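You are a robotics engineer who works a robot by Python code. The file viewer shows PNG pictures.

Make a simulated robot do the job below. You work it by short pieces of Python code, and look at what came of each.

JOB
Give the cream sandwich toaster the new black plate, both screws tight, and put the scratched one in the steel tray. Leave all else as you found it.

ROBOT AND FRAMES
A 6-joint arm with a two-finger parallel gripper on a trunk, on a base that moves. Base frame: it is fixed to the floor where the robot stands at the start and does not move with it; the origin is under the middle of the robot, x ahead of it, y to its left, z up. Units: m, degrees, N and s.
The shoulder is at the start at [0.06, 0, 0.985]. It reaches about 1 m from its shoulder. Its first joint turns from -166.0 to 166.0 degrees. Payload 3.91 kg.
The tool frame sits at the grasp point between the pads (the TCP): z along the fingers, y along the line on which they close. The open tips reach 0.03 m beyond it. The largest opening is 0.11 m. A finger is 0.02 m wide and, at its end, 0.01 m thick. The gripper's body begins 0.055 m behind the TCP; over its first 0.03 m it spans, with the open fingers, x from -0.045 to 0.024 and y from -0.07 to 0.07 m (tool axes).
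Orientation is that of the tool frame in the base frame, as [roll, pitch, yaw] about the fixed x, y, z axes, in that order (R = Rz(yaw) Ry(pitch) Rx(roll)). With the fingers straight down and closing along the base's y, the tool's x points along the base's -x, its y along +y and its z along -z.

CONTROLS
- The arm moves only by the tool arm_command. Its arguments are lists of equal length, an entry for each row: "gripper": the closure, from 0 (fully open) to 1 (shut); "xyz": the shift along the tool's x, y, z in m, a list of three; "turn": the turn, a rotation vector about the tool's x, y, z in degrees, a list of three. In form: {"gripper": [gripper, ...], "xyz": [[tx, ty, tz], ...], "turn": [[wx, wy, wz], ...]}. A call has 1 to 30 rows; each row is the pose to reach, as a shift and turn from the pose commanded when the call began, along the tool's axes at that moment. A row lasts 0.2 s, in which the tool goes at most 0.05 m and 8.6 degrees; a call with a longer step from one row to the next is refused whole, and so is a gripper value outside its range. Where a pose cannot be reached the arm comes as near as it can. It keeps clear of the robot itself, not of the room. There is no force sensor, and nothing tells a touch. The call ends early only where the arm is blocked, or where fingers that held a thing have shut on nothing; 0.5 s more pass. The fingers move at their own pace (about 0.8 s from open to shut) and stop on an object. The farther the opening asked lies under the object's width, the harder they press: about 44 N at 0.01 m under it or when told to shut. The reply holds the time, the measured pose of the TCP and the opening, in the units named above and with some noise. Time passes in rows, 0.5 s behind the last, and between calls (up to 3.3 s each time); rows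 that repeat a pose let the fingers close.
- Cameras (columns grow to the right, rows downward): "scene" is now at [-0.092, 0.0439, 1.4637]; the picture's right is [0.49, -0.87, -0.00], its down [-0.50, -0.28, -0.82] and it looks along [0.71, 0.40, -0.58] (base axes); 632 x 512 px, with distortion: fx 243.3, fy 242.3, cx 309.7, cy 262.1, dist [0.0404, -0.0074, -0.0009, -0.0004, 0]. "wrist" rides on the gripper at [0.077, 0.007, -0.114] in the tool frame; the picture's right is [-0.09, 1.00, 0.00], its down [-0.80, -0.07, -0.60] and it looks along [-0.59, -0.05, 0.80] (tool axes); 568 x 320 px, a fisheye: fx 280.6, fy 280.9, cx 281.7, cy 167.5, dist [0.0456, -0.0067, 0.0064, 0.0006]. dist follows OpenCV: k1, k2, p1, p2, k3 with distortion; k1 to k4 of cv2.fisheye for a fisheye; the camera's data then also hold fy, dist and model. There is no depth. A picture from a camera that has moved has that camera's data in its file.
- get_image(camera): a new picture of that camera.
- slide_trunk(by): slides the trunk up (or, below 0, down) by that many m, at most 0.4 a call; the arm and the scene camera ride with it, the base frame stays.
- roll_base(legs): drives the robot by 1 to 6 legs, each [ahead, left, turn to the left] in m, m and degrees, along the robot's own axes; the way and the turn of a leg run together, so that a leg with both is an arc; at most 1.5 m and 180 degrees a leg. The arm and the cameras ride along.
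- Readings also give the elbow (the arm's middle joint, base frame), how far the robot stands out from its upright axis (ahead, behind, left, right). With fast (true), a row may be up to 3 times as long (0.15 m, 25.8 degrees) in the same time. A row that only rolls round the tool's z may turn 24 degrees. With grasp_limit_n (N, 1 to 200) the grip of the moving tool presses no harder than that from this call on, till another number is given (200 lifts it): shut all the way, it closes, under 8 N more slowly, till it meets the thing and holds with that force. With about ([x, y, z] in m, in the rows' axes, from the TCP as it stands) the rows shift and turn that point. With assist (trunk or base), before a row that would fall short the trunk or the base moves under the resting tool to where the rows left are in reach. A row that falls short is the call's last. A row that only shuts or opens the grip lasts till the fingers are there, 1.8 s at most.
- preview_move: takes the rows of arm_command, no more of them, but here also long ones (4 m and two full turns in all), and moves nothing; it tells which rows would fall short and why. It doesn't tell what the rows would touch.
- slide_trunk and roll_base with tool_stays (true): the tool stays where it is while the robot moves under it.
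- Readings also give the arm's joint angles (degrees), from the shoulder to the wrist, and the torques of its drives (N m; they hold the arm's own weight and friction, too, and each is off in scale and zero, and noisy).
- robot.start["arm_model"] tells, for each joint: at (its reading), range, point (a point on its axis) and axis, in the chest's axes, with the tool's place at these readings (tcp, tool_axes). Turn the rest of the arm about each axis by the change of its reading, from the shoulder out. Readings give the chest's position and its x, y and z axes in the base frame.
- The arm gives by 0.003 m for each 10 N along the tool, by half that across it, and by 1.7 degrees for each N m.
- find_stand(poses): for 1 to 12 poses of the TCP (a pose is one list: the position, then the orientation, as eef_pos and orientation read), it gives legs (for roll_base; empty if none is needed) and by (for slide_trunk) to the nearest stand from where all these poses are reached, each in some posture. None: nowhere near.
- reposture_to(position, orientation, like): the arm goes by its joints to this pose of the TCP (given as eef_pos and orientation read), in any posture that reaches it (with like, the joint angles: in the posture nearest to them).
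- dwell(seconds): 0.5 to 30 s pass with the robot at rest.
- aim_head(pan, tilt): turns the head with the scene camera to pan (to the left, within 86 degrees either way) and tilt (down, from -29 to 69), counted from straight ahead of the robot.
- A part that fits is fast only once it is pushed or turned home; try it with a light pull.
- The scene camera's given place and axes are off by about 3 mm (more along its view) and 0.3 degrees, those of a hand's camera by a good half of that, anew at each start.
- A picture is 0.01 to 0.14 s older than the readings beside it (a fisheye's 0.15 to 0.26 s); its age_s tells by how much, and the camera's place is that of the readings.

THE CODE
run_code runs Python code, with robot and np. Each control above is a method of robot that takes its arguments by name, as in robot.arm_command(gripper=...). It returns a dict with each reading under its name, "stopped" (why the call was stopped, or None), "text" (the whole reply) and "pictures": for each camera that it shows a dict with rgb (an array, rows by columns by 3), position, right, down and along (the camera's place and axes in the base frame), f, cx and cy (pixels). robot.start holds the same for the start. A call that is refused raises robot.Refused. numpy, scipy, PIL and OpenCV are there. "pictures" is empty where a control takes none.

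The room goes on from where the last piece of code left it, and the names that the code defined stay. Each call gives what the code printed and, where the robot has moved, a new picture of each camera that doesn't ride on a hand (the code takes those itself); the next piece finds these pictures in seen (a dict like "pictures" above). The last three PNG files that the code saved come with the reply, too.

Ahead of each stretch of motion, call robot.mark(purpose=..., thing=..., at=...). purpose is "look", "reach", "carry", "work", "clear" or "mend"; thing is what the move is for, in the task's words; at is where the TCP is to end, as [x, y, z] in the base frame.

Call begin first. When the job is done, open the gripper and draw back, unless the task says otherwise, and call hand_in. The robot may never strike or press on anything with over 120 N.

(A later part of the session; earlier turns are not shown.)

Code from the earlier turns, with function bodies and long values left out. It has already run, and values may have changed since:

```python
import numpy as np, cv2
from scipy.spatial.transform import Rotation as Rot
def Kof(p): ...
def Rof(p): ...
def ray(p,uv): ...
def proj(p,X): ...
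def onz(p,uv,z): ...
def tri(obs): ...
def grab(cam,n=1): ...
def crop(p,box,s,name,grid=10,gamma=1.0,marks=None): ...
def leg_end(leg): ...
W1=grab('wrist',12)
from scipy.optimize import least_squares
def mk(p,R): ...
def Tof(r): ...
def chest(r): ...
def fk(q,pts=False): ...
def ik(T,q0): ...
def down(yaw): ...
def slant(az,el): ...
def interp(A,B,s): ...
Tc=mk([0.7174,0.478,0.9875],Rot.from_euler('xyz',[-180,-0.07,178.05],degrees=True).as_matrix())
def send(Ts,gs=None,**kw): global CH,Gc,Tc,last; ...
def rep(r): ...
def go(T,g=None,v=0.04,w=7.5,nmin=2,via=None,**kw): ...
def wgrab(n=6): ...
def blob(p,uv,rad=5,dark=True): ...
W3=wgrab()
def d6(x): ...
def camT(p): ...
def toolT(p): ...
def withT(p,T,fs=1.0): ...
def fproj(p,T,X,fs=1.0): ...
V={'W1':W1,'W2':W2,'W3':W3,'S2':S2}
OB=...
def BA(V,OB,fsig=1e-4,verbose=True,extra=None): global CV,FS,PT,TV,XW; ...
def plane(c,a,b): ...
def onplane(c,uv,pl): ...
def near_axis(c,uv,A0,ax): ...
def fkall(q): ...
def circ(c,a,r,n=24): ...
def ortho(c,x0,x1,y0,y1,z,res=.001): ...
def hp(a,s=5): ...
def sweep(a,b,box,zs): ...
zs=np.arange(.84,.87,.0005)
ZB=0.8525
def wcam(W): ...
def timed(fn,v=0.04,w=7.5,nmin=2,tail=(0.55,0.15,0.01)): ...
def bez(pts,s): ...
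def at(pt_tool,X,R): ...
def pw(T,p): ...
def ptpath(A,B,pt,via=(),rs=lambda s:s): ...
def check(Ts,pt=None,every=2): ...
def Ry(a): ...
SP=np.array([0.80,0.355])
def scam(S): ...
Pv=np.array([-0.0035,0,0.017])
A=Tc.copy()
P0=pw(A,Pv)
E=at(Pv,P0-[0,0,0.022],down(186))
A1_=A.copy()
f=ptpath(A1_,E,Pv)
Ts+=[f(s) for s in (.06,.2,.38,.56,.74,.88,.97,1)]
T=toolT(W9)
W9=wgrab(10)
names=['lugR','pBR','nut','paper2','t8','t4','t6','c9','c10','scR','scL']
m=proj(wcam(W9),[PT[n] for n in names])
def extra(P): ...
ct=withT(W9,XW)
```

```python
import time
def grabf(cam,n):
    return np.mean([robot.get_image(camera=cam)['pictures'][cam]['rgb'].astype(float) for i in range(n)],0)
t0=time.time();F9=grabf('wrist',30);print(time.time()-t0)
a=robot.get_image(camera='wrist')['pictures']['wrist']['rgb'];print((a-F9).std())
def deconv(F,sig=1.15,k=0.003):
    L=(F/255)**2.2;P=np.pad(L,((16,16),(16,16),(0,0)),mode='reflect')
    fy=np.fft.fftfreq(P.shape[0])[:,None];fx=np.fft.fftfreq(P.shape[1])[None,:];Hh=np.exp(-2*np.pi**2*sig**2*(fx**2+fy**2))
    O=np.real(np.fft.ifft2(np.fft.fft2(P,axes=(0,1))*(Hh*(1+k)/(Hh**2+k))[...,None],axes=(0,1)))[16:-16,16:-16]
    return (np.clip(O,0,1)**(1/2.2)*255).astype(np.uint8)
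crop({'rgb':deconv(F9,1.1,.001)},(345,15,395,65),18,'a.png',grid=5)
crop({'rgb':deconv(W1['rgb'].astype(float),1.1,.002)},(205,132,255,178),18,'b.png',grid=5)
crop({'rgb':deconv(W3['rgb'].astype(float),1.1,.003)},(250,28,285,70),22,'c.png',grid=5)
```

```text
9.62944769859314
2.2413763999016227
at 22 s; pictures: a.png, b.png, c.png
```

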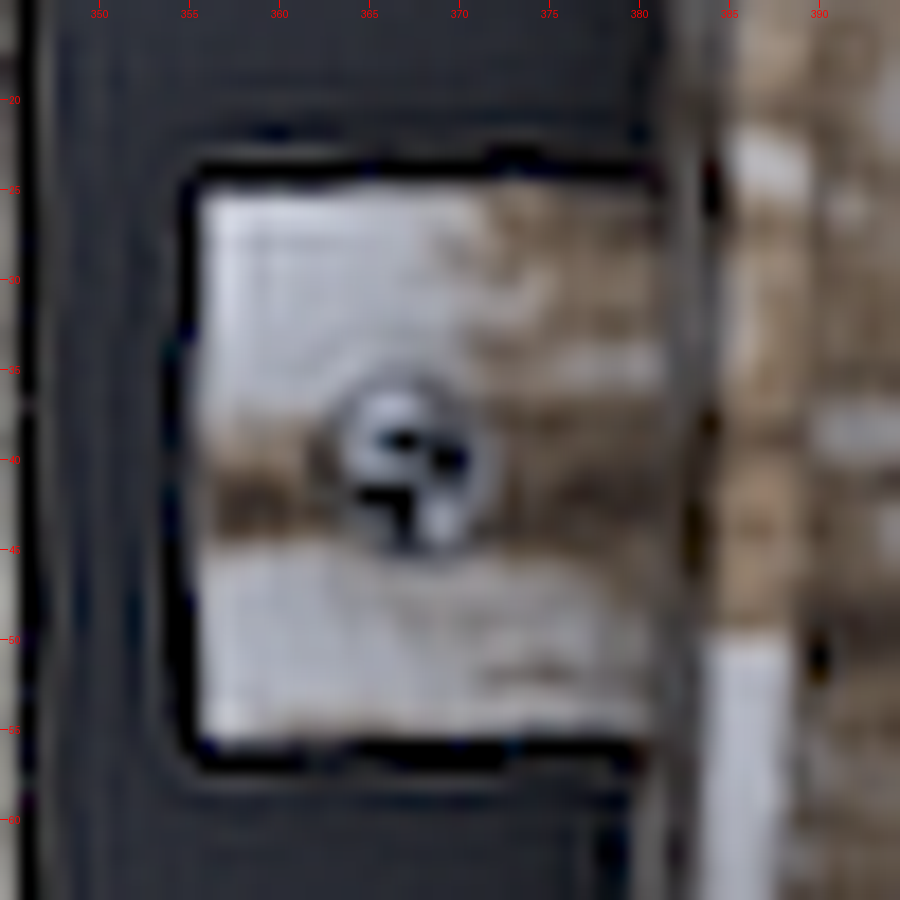

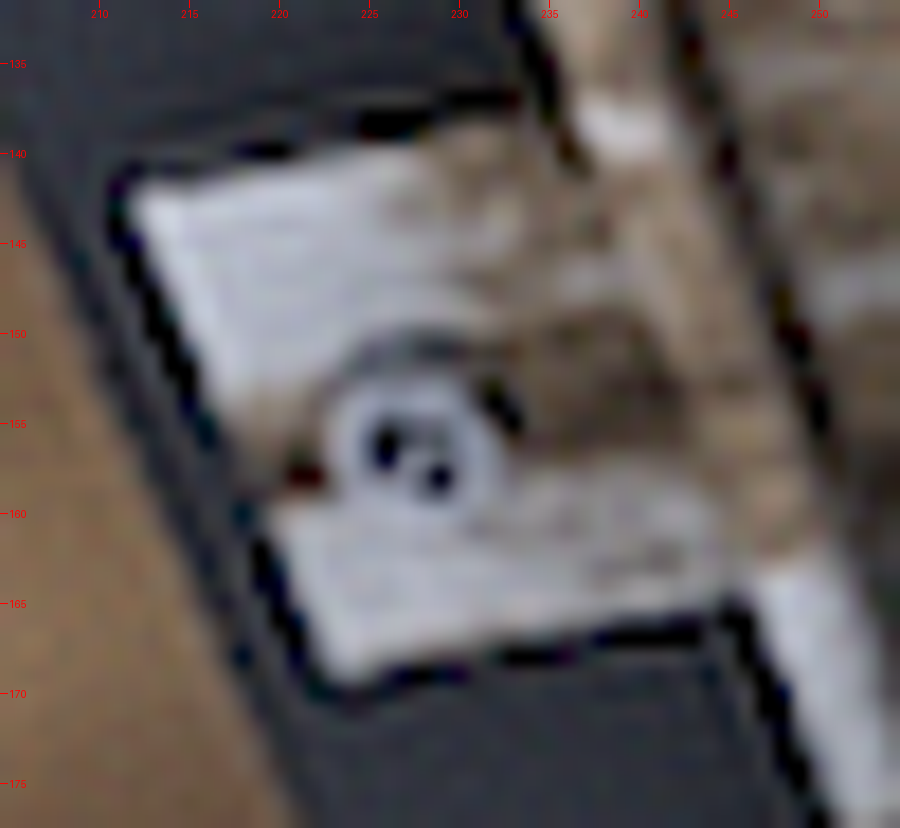

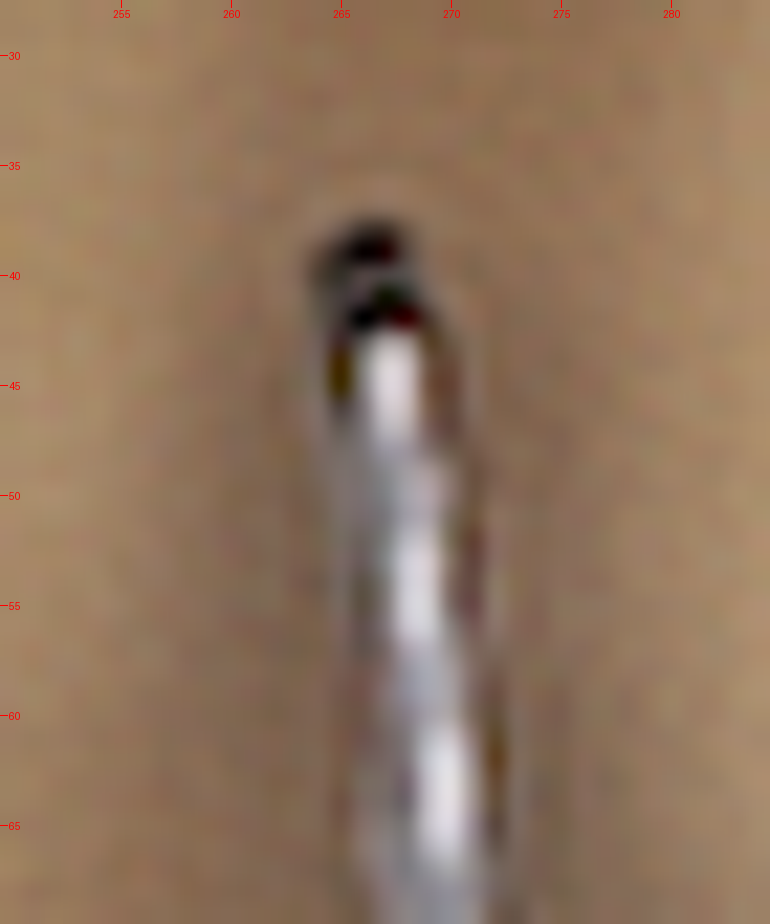

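```python
TIP=np.array([-0.0004,-0.0010,0.1895])
SR=np.array([0.7641,0.4283,0.9106]);SL=np.array([0.7397,0.6538,0.9105])
B=at(TIP,SR+[0.0008,0.001,0.006],down(35))
robot.mark(purpose='reach',thing="the right screw",at=B[:3,3].tolist())
A=Tc.copy()
Ts=timed(ptpath(A,B,TIP,via=[[0.799,0.354,0.97],[0.765,0.429,0.97]],rs=lambda s:np.clip((s-.04)/.9,0,1)),v=0.025,w=17)
Ts=[A,A]+Ts
check(Ts,TIP)
r=send(Ts,grasp_limit_n=200,fast=True)
def tipview(name,marks=None,n=8,box=(250,28,310,88),s=14):
    W=wgrab(n);m=None if marks is None else proj(wcam(W),marks)
    crop({'rgb':deconv(W['rgb'].astype(float),0.9,.01)},box,s,name,grid=5,marks=m,gamma=.85)
    print('tool',toolT(W)[:3,3],'tip',pw(toolT(W),TIP),'marks',None if m is None else np.round(m,1).tolist());return W
W10=tipview('a.png',[SR,PT['oRf'],PT['oRb']]);crop(W10,(0,0,568,320),2,'b.png',grid=50)
```

```text
0 [-1. 32.  0. 71. -0. 77.  1.] 0.0 [0.799 0.355 1.04 ] [0.8   0.354 0.851]
2 [-1. 32.  0. 70. -0. 78.  1.] 0.0 [0.799 0.355 1.049] [0.8   0.354 0.86 ]
4 [-2. 30.  0. 66. -0. 84. 23.] 0.0 [0.797 0.361 1.09 ] [0.797 0.36  0.901]
6 [-4. 28.  0. 63. -0. 89. 56.] 0.0 [0.79  0.376 1.125] [0.789 0.375 0.935]
8 [-6. 27.  0. 63. -0. 91. 90.] 0.0 [0.781 0.396 1.139] [0.78  0.396 0.95 ]
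10 [ -9.  26.   0.  64.  -0.  90. 123.] 0.0 [0.772 0.415 1.137] [0.771 0.415 0.947]
12 [-10.  26.   0.  67.  -0.  87. 156.] 0.0 [0.767 0.427 1.119] [0.766 0.428 0.93 ]
14 [-10.  26.   0.  69.  -0.  85. 161.] 0.0 [0.766 0.429 1.106] [0.765 0.429 0.917]
15 [-10.  26.   0.  69.  -0.  85. 161.] 0.0 [0.766 0.429 1.106] [0.765 0.429 0.917]
t 25.6 pos [0.7641, 0.4288, 1.108] err mm [-1.7  0.1  1.9] deg [-0.16 -0.11 -0.2 ] gap 0.0314 
   q [-10.4, 25.6, 0.0, 69.3, -0.1, 85.0, 161.6] tau [0.02, -27.36, 2.6, -8.15, -1.01, -0.05, -0.1] chest z 0.9845 
tool [0.7646 0.4287 1.1081] tip [0.7635 0.4287 0.9186] marks [[279.6, 56.3], [282.8, 70.2], [294.0, 47.0]]
at 26 s; pictures: scene, a.png, b.png
```

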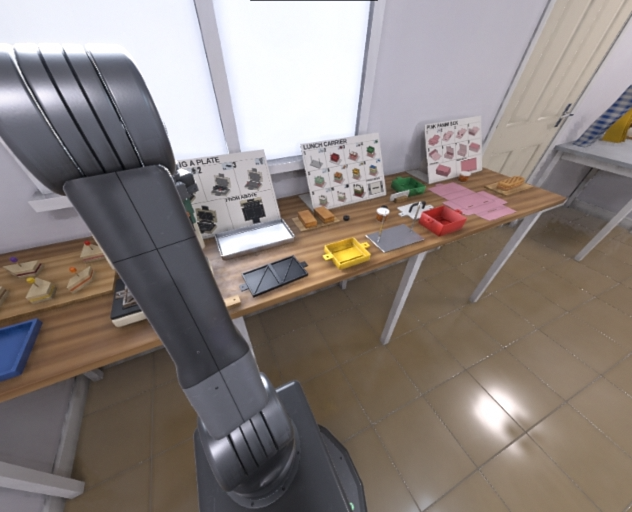

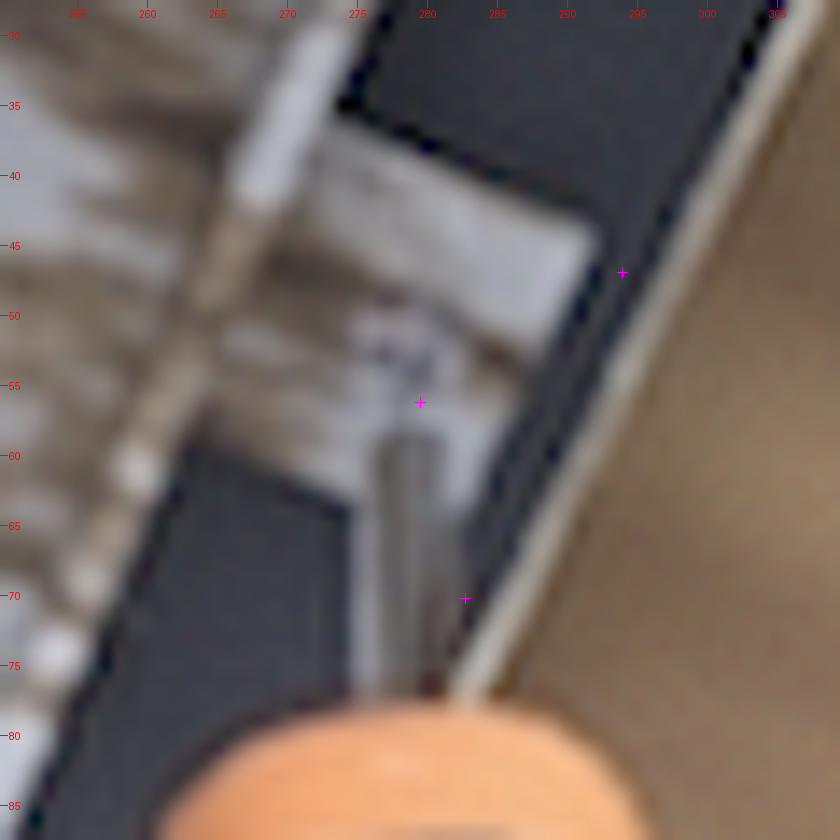

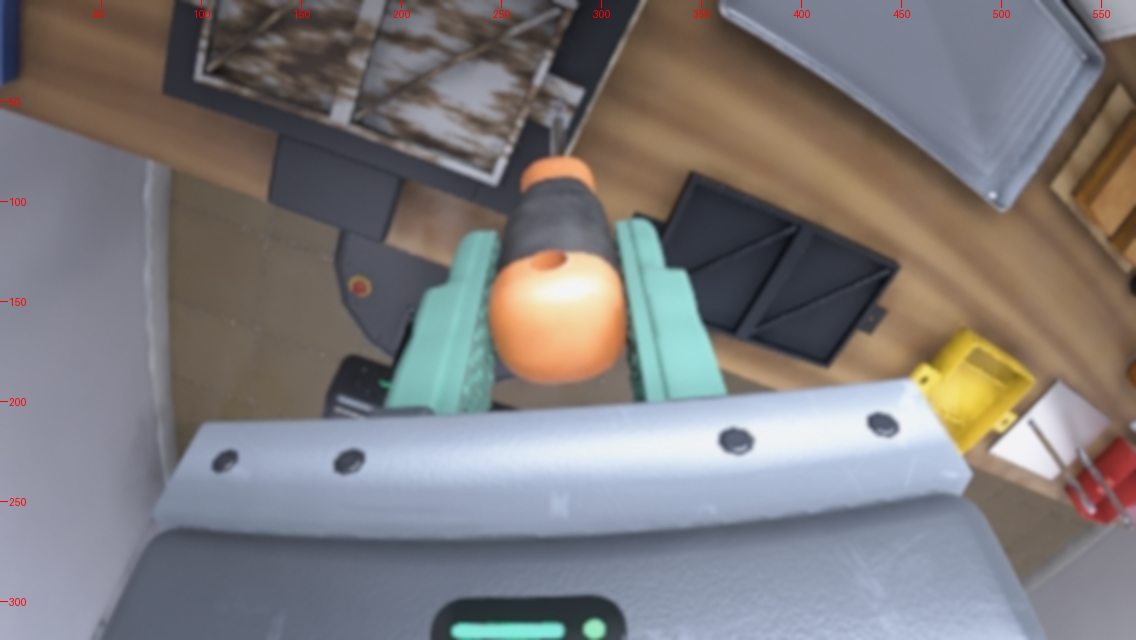

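```python
W10b=wgrab(8);print(np.abs(W10b['rgb'].astype(float)-W10['rgb']).mean(),toolT(W10b)[:3,3],W10b['position'],W10['position'])
crop(W10,(70,0,310,110),6,'a.png',grid=10,gamma=.8)
crop(W10,(310,70,560,230),6,'b.png',grid=10,gamma=.7)
crop(W1,(170,0,520,215),4,'c.png',grid=10,gamma=.8)
```

```text
4.032207306338028 [0.7646 0.4287 1.1081] [0.8322 0.4673 1.2218] [0.8322 0.4673 1.2218]
at 26 s; pictures: a.png, b.png, c.png
```

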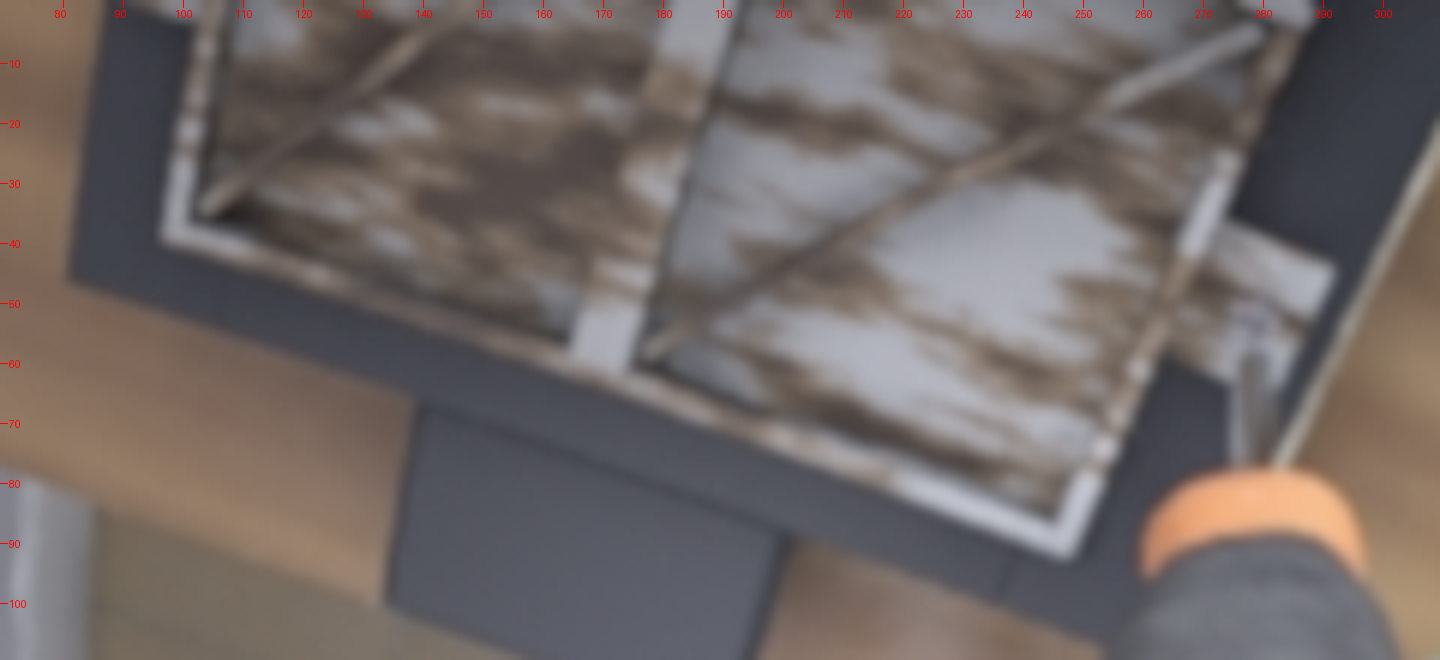

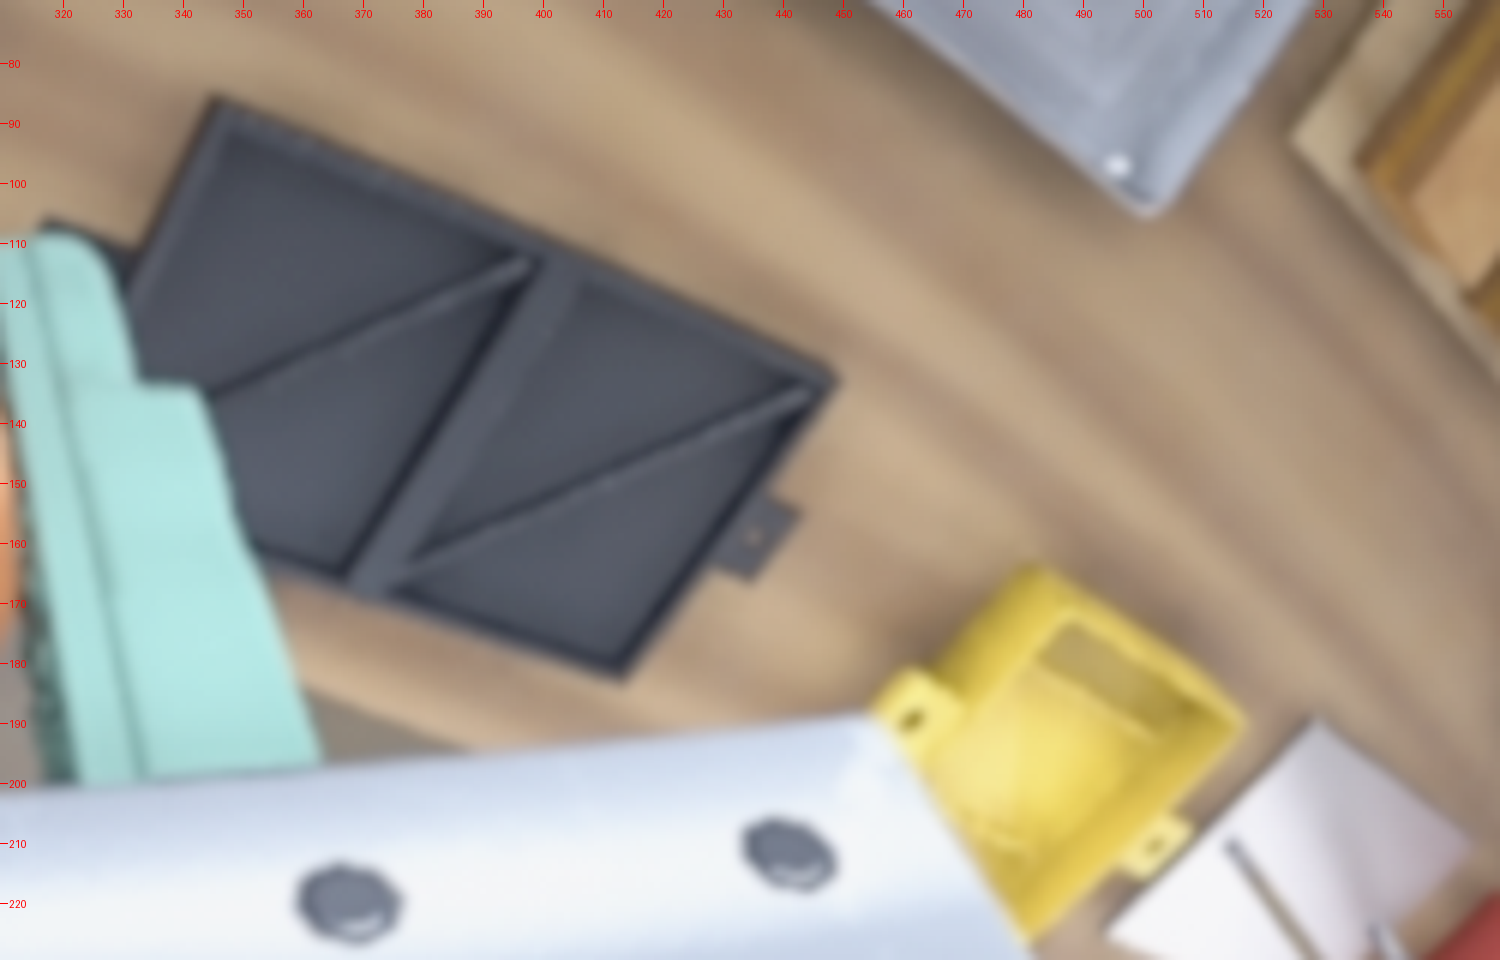

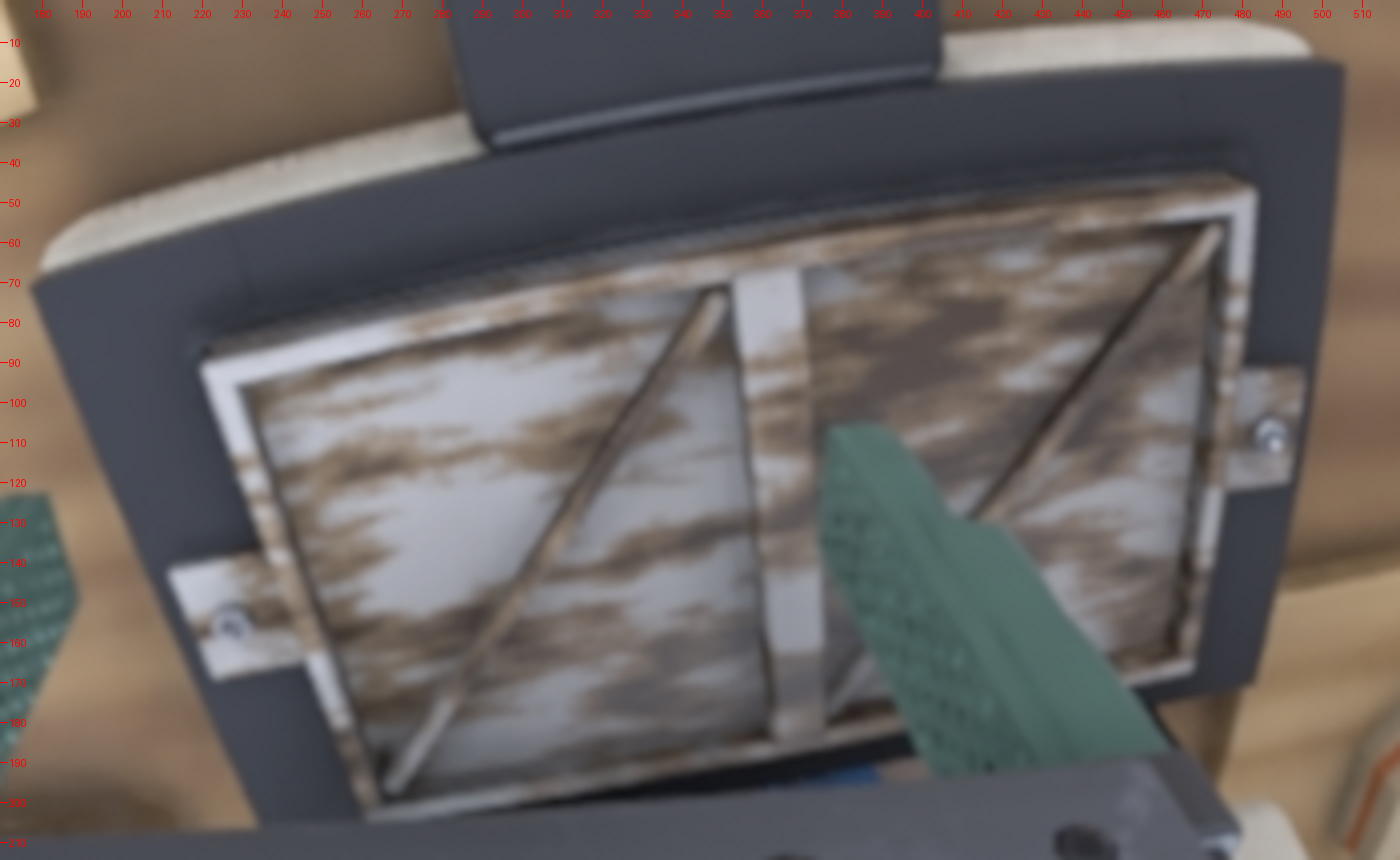

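```python
V['W10']=W10
for n,uv in {'scR':(278.5,53.3),'oRb':(292.7,43.7),'pBR':(450,133),'deckFL':(80.7,46.3),'lugR':(435.1,159),'ylug':(502,210.3),'g1':(529,188.5),'g2':(493.5,225)}.items(): OB[n]['W10']=uv
OB['opFR']={'W1':(219.5,90.7),'W10':(248,93.3)};OB['opFL']={'W1':(484,46.7),'W10':(96,39.5)}
OB['ylug2']={'W9':(11.2,38.5),'W10':(461.5,189.3),'S2':(327.1,256.1)}
OB['pFR']={'W10':(413.5,183.7),'S2':(307.3,272.5)}
OB['pBL'].pop('S2')
ex0=extra
def extra(P):
    z=lambda a,b:(P[a][2]-P[b][2])/0.0004
    return np.r_[ex0(P),z('opFR','opFL'),z('deckFR','deckFL'),z('pFR','pFL')]
BA(V,OB,verbose=['scR','scL','oRf','oRb','oLf','oLb','opFR','opFL','pFL','pBL','pBR','pFR','lugL','lugR','holeR','holeL','deckFR','deckFL','tip','hang'],extra=extra)
print(TV['W9'][:3,3],TV['W10'][:3,3]);sweep('W10','W9',(.81,.86,.05,.3),zs);sweep('W10','W1',(.81,.86,.05,.2),zs)
ct=withT(W9,XW);print(onz(ct,(278.7,59),0.19), pw(np.linalg.inv(TV['W10']),PT['scR']))
crop({'rgb':deconv(W10b['rgb'].astype(float),0.9,.01)},(250,28,310,88),14,'a.png',grid=5,marks=proj(ct,[[0,0,.19],[0,0,.14]]))
```

```text
chi2 111.2 dof 147 mount [ 1.62 -0.31  1.94 -0.02  0.1  -0.12 -0.  ] sd [0.25 0.53 0.87 0.09 0.06 0.07 0.01] fing [-0.3  -1.1   0.98]
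W1 [-0.97  1.42  1.29  0.02 -0.01  0.03] rms 0.23 worst pBL [0.6 0. ]
W2 [-0.19  0.94  0.33 -0.02  0.05  0.03] rms 0.22 worst t8 [ 0.6 -0. ]
W3 [-0.1   0.39 -0.33 -0.01  0.01  0.03] rms 0.21 worst cline [-0.5 -0.1]
S2 [ 3.17 -0.17  5.36 -0.08  0.35  0.23] rms 0.28 worst g2 [0.  0.6]
W4 [ 0.09 -0.58  0.31  0.   -0.04 -0.  ] rms 0.22 worst t1 [-0.1  0.5]
W9 [ 0.27 -0.37 -0.45 -0.    0.01 -0.01] rms 0.26 worst t6 [-0.4  0.6]
W10 [-1.04  0.91 -1.47  0.   -0.02 -0.11] rms 0.26 worst deckFL [-0.7  0.6]
holeR [0.6491 0.3561 0.8676] [0.6 0.6 1.3]
holeL [0.6458 0.3856 0.8676] [0.6 0.6 1.3]
lugL [0.7039 0.3254 0.8561] [0.6 0.6 1.2]
lugR [0.7457 0.1035 0.856 ] [0.5 1.  1.3]
pFL [0.651  0.3009 0.8629] [0.6 0.6 1.2]
pBR [0.7986 0.1275 0.8629] [0.5 0.9 1.3]
hang [ 0.8828 -0.0476  0.8829] [0.6 1.2 1.8]
tip [ 0.9254 -0.2343  0.8557] [1.1 3.  2.3]
scR [0.7648 0.4287 0.9093] [0.5 0.5 1.2]
scL [0.7405 0.6548 0.9092] [0.7 1.1 1.3]
deckFR [0.6897 0.4041 0.9008] [0.6 0.7 1.4]
deckFL [0.662  0.6639 0.9007] [0.7 1.1 1.4]
oRf [0.7515 0.4169 0.9051] [0.6 0.5 1.2]
oRb [0.7814 0.42   0.9052] [0.5 0.5 1.2]
oLf [0.7256 0.6637 0.9052] [0.7 1.2 1.3]
oLb [0.7546 0.6676 0.9052] [0.8 1.2 1.3]
pBL [0.761  0.3216 0.8631] [0.5 0.6 1.3]
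opFR [0.7065 0.4364 0.9126] [0.5 0.5 1.3]
opFL [0.686  0.6358 0.9125] [0.7 1.1 1.3]
pFR [0.6878 0.1073 0.863 ] [0.9 1.3 1.3]
[0.7982 0.3523 1.043 ] [0.7642 0.4273 1.1095]
W10 W9 0.854 0.97
W10 W1 0.8525 0.96
[-0.002  -0.0014  0.19  ] [ 0.0018 -0.0012  0.2002]
at 26 s; pictures: a.png
```

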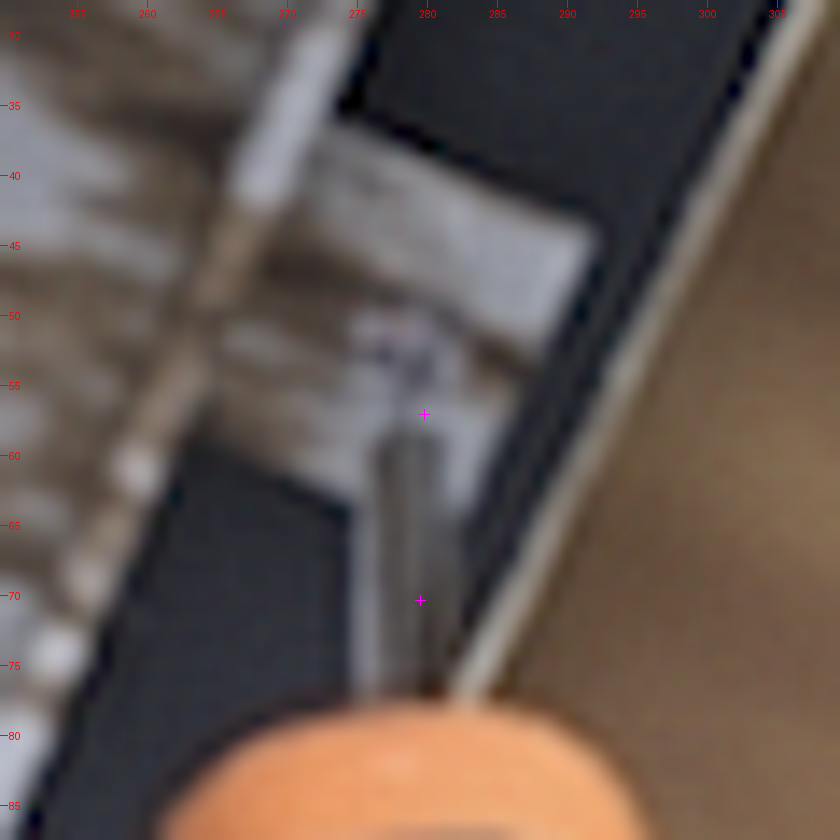

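```python
TIP=np.array([-0.002,-0.0014,0.19])
A=Tc.copy()
def sh(T,d): return T@mk(np.array(d,float),np.eye(3))
Ts=[sh(A,d) for d in [(.002,.0002,.001),(.0037,.0003,.004),(.004,.0003,.008),(.004,.0003,.012),(.004,.0003,.0148),(.004,.0003,.0155),(.004,.0003,.0155)]]
r=send(Ts)
W11=tipview('a.png',[PT['scR'],PT['oRf'],PT['oRb']])
```

```text
t 27.1 pos [0.7679, 0.4307, 1.098] err mm [-1.3 -0.1  7.4] deg [-0.11 -0.2  -0.1 ] gap 0.0313 
   q [-10.4, 26.5, 0.0, 69.8, -0.1, 83.6, 161.5] tau [0.42, -15.36, 2.42, -2.64, 0.14, -0.22, -0.15] chest z 0.985 
tool [0.7675 0.4303 1.098 ] tip [0.7655 0.4299 0.908 ] marks [[279.3, 60.4], [282.6, 74.4], [294.1, 50.6]]
at 27 s; pictures: scene, a.png
```

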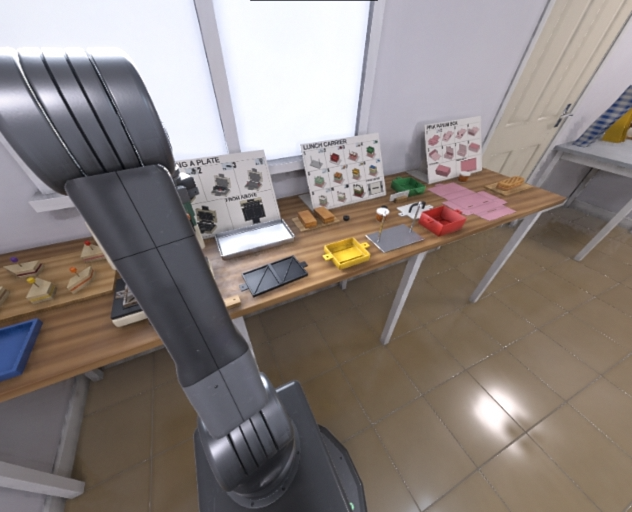

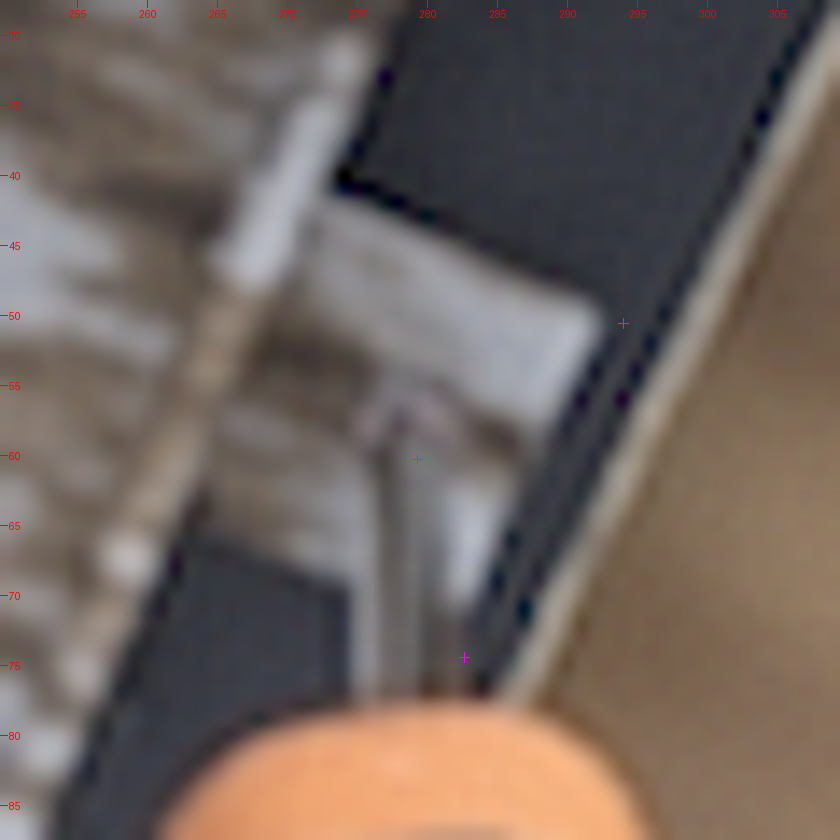

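```python
def turned(T,deg,dz=0.0):
    P=pw(T,TIP);return at(TIP,P+[0,0,dz],Rot.from_euler('z',deg,degrees=True).as_matrix()@T[:3,:3])
def twist(A,deg,dz=0.0,w=22,tail=(0.55,0.15,0.01)):
    n=1
    while True:
        wts=np.r_[np.minimum(1,np.arange(1,n+1)/2.5),tail]
        if wts.sum()*w>=abs(deg): break
        n+=1
    return [turned(A,deg*s,dz*s) for s in np.cumsum(wts)/wts.sum()]
robot.mark(purpose='work',thing="the right screw (undo)",at=Tc[:3,3].tolist())
r=send(twist(Tc,50,w=15),fast=True)
W12=tipview('a.png',[PT['scR'],PT['oRf'],PT['oRb']])
```

```text
t 28.9 pos [0.7698, 0.433, 1.0973] err mm [1.4 0.4 6.7] deg [-0.4   0.04 -0.2 ] gap 0.0313 
   q [-10.8, 26.5, 0.0, 69.9, -0.3, 83.6, 111.9] tau [-0.03, -19.57, 2.44, -4.4, -0.21, -0.19, -0.03] chest z 0.9847 
tool [0.7683 0.4324 1.0973] tip [0.7666 0.4294 0.9073] marks [[277.1, 60.3], [267.3, 71.5], [293.5, 64.4]]
at 29 s; pictures: scene, a.png
```

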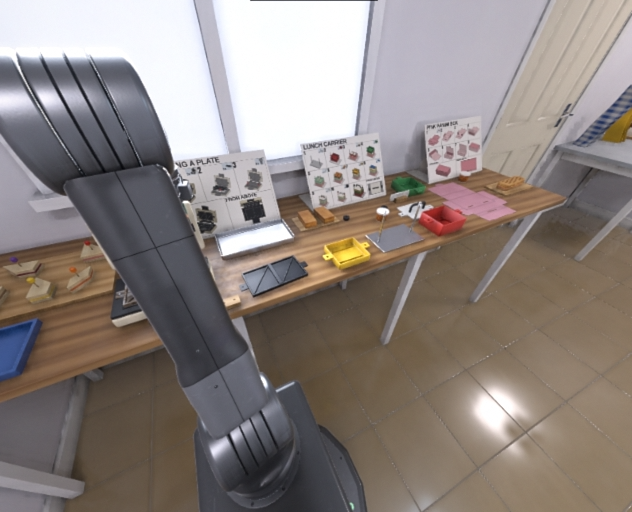

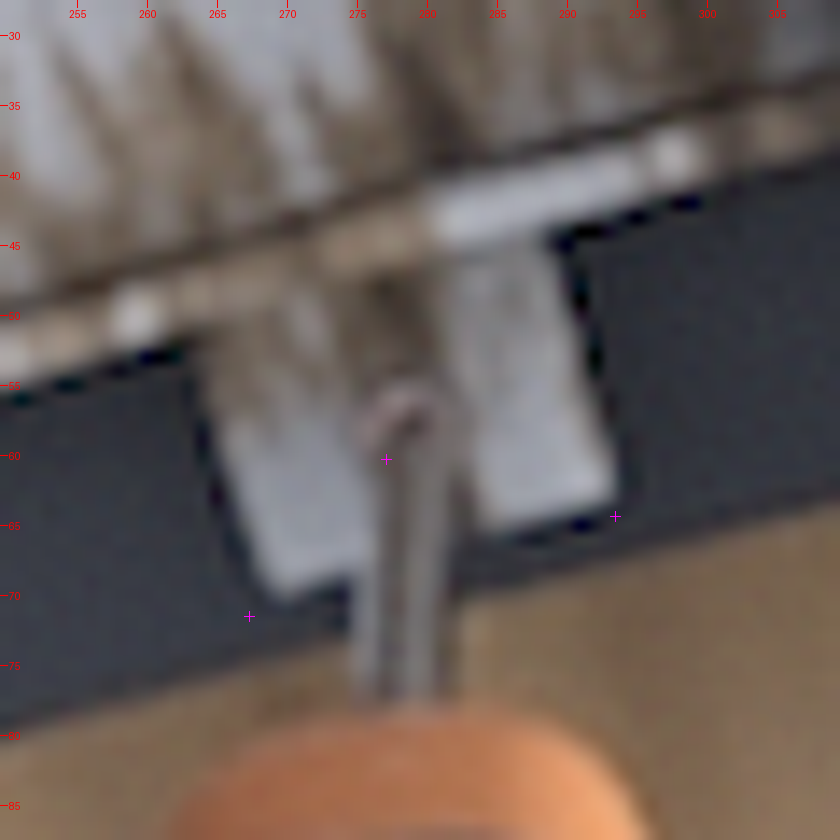

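```python
r=send(twist(Tc,130,dz=0.0006),fast=True)
W13=tipview('a.png',[PT['scR'],PT['oRf'],PT['oRb']])
r=send(twist(Tc,143,dz=0.0006),fast=True)
W14=tipview('b.png',[PT['scR'],PT['oRf'],PT['oRb']])
crop(W13,(0,0,568,320),2,'c.png',grid=50)
```

```text
t 30.8 pos [0.7635, 0.4322, 1.0968] err mm [-0.9  1.4  5.6] deg [ 0.01 -0.36 -0.1 ] gap 0.0313 
   q [-10.5, 25.8, 0.0, 70.9, 0.0, 83.0, -18.3] tau [-0.42, -19.12, 2.59, -3.85, -0.57, -0.22, -0.17] chest z 0.9848 
tool [0.7629 0.4305 1.0977] tip [0.7662 0.4308 0.9077] marks [[277.7, 57.4], [274.2, 40.8], [263.4, 65.3]]
t 33.1 pos [0.7672, 0.4306, 1.0964] err mm [-1.6  1.3  4.6] deg [-0.1 -0.1 -0.2] gap 0.0313 
   q [-10.4, 26.4, 0.0, 70.0, -0.2, 83.5, -161.4] tau [0.02, -18.32, 2.45, -3.8, -0.35, -0.18, -0.12] chest z 0.9848 
tool [0.7664 0.4298 1.0973] tip [0.7649 0.4307 0.9073] marks [[280.6, 59.3], [292.7, 68.6], [286.8, 42.7]]
at 33 s; pictures: scene, a.png, b.png, c.png
```

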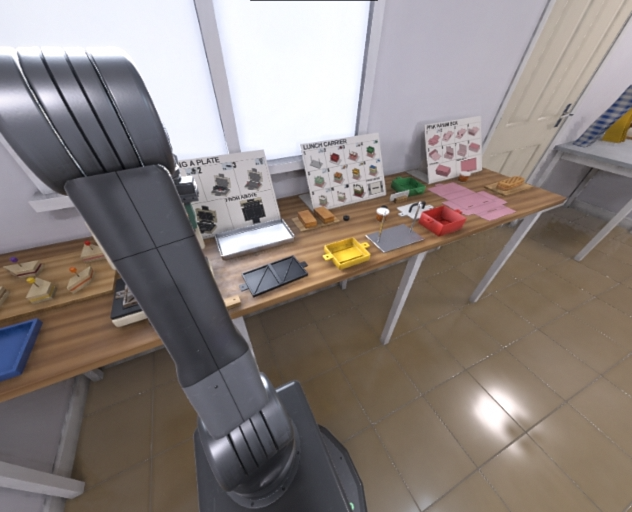

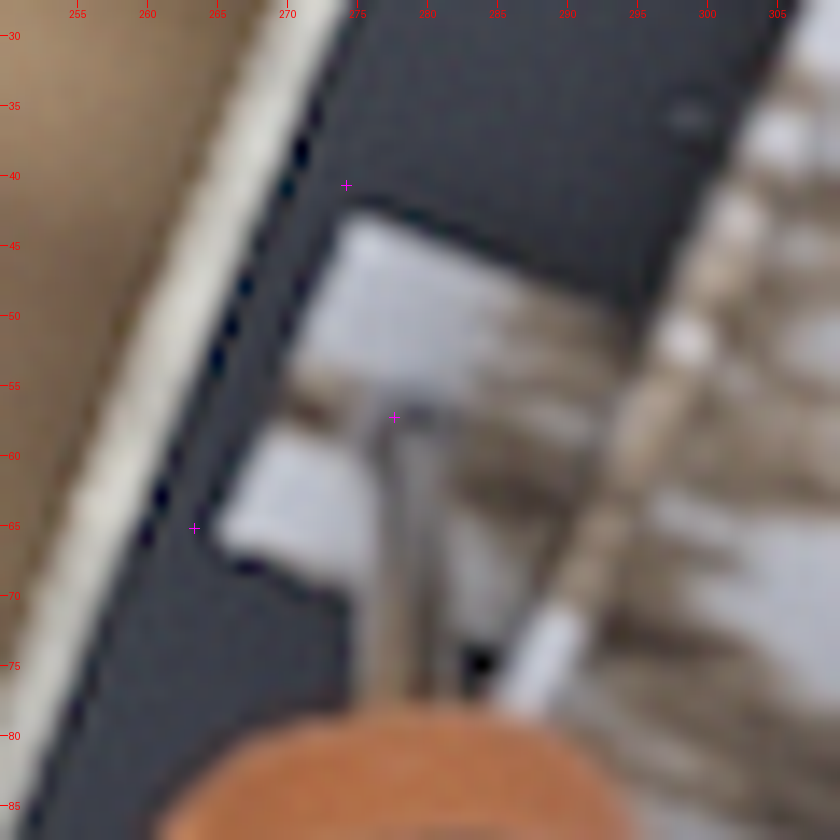

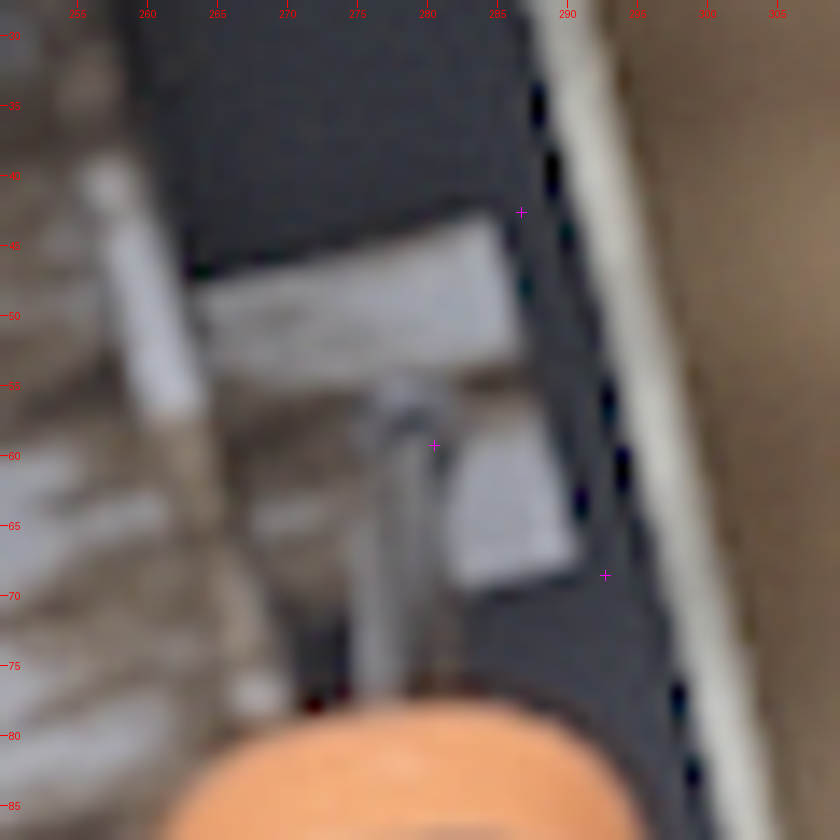

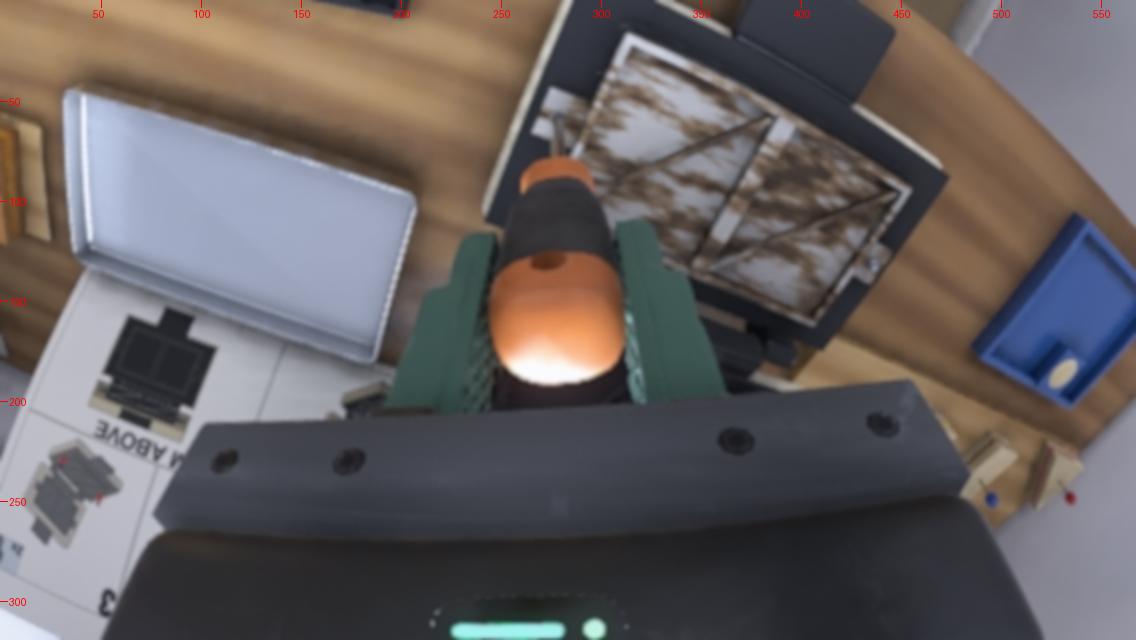

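```python
def track(Wa,Wb,Ta,zpl=0.905,poly=None):
    # pose of view b from view a by following the texture of a flat patch
    ca=withT(Wa,Ta@XW);ga,gb=[cv2.cvtColor(W['rgb'],cv2.COLOR_RGB2GRAY) for W in (Wa,Wb)]
    def nrm(g):
        g=np.log(g.astype(np.float32)+12);g=g-cv2.GaussianBlur(g,(0,0),6);return np.clip(128+g*200,0,255).astype(np.uint8)
    ga,gb=nrm(ga),nrm(gb);mask=np.full(ga.shape,255,np.uint8);mask[185:]=0;mask[100:,185:372]=0;mask[68:,245:312]=0;mask[48:,266:292]=0;mask[:7]=0
    pa=cv2.goodFeaturesToTrack(ga,400,.02,4,mask=mask).reshape(-1,2);X=onz(ca,pa,zpl)
    poly=np.array([(0.705,0.415),(0.825,0.43),(0.80,0.67),(0.68,0.66)] if poly is None else poly,np.float32)
    ok=np.array([cv2.pointPolygonTest(poly,(float(x[0]),float(x[1])),False)>0 for x in X]);pa,X=pa[ok],X[ok]
    Tb=Ta@np.linalg.inv(toolT(Wa))@toolT(Wb)
    pb,st,er=cv2.calcOpticalFlowPyrLK(ga,gb,pa,fproj(Wb,Tb@XW,X).astype(np.float32),winSize=(13,13),maxLevel=1,flags=cv2.OPTFLOW_USE_INITIAL_FLOW)
    k=st.ravel()==1
    s=least_squares(lambda x:np.r_[(fproj(Wb,Tb@d6(x)@XW,X[k])-pb[k]).ravel()/.15,x/[2,2,2,.2,.2,.2]],np.zeros(6),loss='soft_l1')
    return Tb@d6(s.x),k.sum(),np.median(np.abs(s.fun))*.15
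def back(A,deg,lift=0.012,drop=0.0):
    Ts=[turned(A,0,lift*.5),turned(A,0,lift)]
    U=Ts[-1];Ts+=twist(U,deg,w=25,tail=(0.55,0.15) if drop else (0.55,0.15,0.01))
    if drop:
        D=Ts[-1];Ts+=[turned(D,0,-drop*s) for s in (.35,.75,1.)]
    return Ts
print(pw(Tc,TIP))
r=send(back(Tc,-300),fast=True)
W15=tipview('a.png',[PT['scR'],PT['oRf'],PT['oRb']])
```

```text
[0.7668 0.4308 0.9018]
t 36.9 pos [0.7688, 0.4313, 1.1069] err mm [-0.3 -0.4  3.1] deg [-0.17  0.11  0.1 ] gap 0.0313 
   q [-10.5, 26.3, 0.0, 68.8, -0.1, 85.0, 138.5] tau [0.02, -26.46, 2.73, -8.16, -0.95, 0.03, -0.14] chest z 0.9846 
tool [0.7683 0.4313 1.1061] tip [0.7657 0.4298 0.9161] marks [[278.7, 58.7], [275.7, 72.5], [295.4, 55.3]]
at 37 s; pictures: scene, a.png
```

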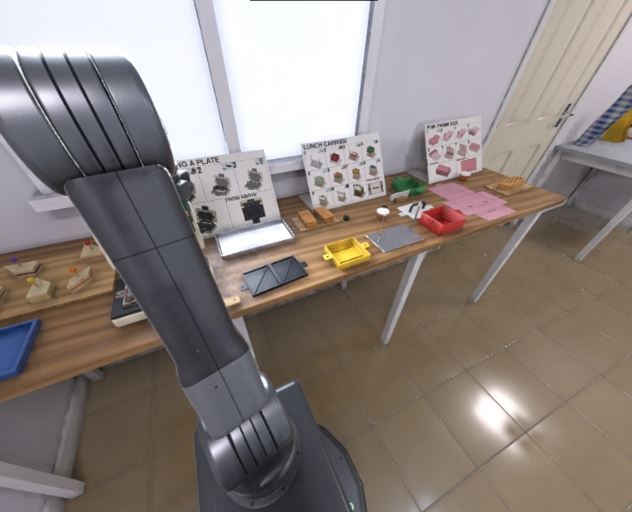

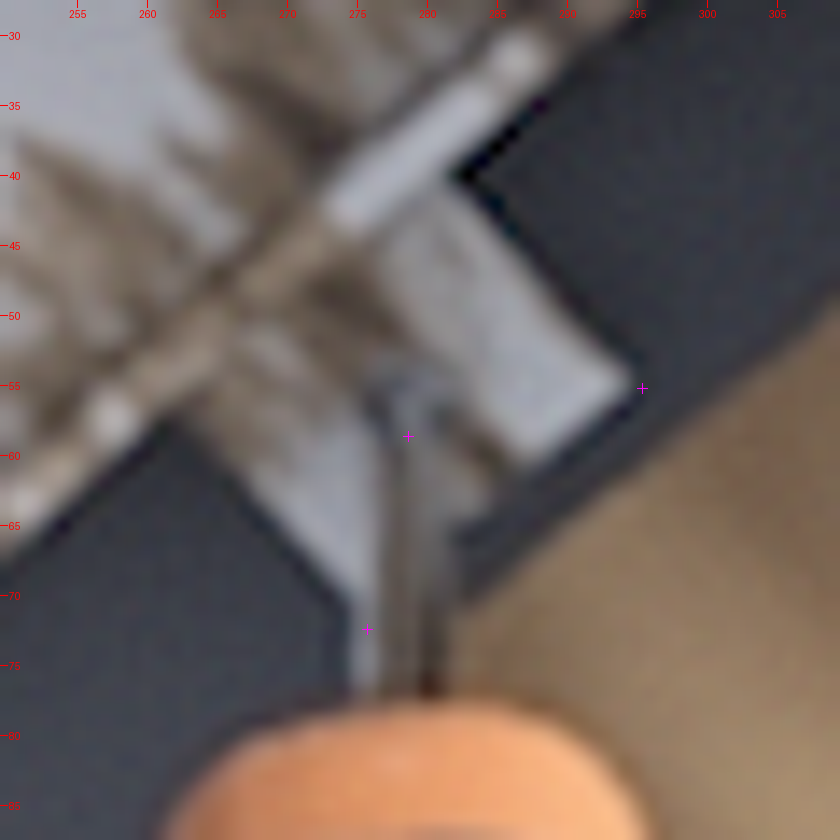

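```python
T14=toolT(W14)
def fwd(A,deg,drop,dz,dxy=(0,0)):
    A=A.copy();A[:2,3]+=dxy
    Ts=[turned(A,0,-drop*s) for s in (.3,.7,1.)] if drop else []
    return Ts+twist(Ts[-1] if drop else A,deg,dz,w=23)
def zrep(ref,Tref,**kw):
    W=wgrab(4);T,n,e=track(ref,W,Tref,**kw);print('   tracked tip - ref mm',((pw(T,TIP)-pw(Tref,TIP))*1e3).round(2),n,round(e,2));return W
r=send(fwd(Tc,300,0.012,0.0006,dxy=(-.0004,-.0006)),fast=True)
W16=zrep(W14,T14)
r=send(back(Tc,-300,drop=0.012),fast=True)
r=send(fwd(Tc,300,0,0.0006),fast=True)
W17=zrep(W14,T14)
_=tipview('a.png')
```

```text
t 41.1 pos [0.7667, 0.4284, 1.0987] err mm [-1.7 -0.3  6.3] deg [ 0.29 -0.21 -0.2 ] gap 0.0313 
   q [-10.1, 26.2, 0.0, 70.2, 0.2, 83.4, -161.7] tau [0.39, -19.49, 2.73, -3.53, -0.44, -0.21, -0.19] chest z 0.9856 
   tracked tip - ref mm [-0.2   0.15  0.24] 233 0.06
t 45.4 pos [0.7682, 0.432, 1.0992] err mm [-0.5  0.9  6.8] deg [-0.22  0.02 -0.1 ] gap 0.0313 
   q [-10.5, 26.6, 0.0, 69.5, -0.1, 84.0, 138.8] tau [0.06, -18.71, 2.56, -4.37, -0.19, -0.21, -0.1] chest z 0.9858 
t 49.0 pos [0.767, 0.4288, 1.0986] err mm [-1.4  0.1  5.6] deg [-0.01 -0.3  -0.1 ] gap 0.0313 
   q [-10.3, 26.2, 0.0, 70.0, 0.0, 83.6, -161.5] tau [-0.89, -19.76, 2.41, -2.98, -0.23, -0.05, -0.1] chest z 0.9856 
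   tracked tip - ref mm [ 0.02 -0.05  1.08] 233 0.08
tool [0.7666 0.4274 1.0987] tip [0.7654 0.4288 0.9087] marks None
at 49 s; pictures: scene, a.png
```

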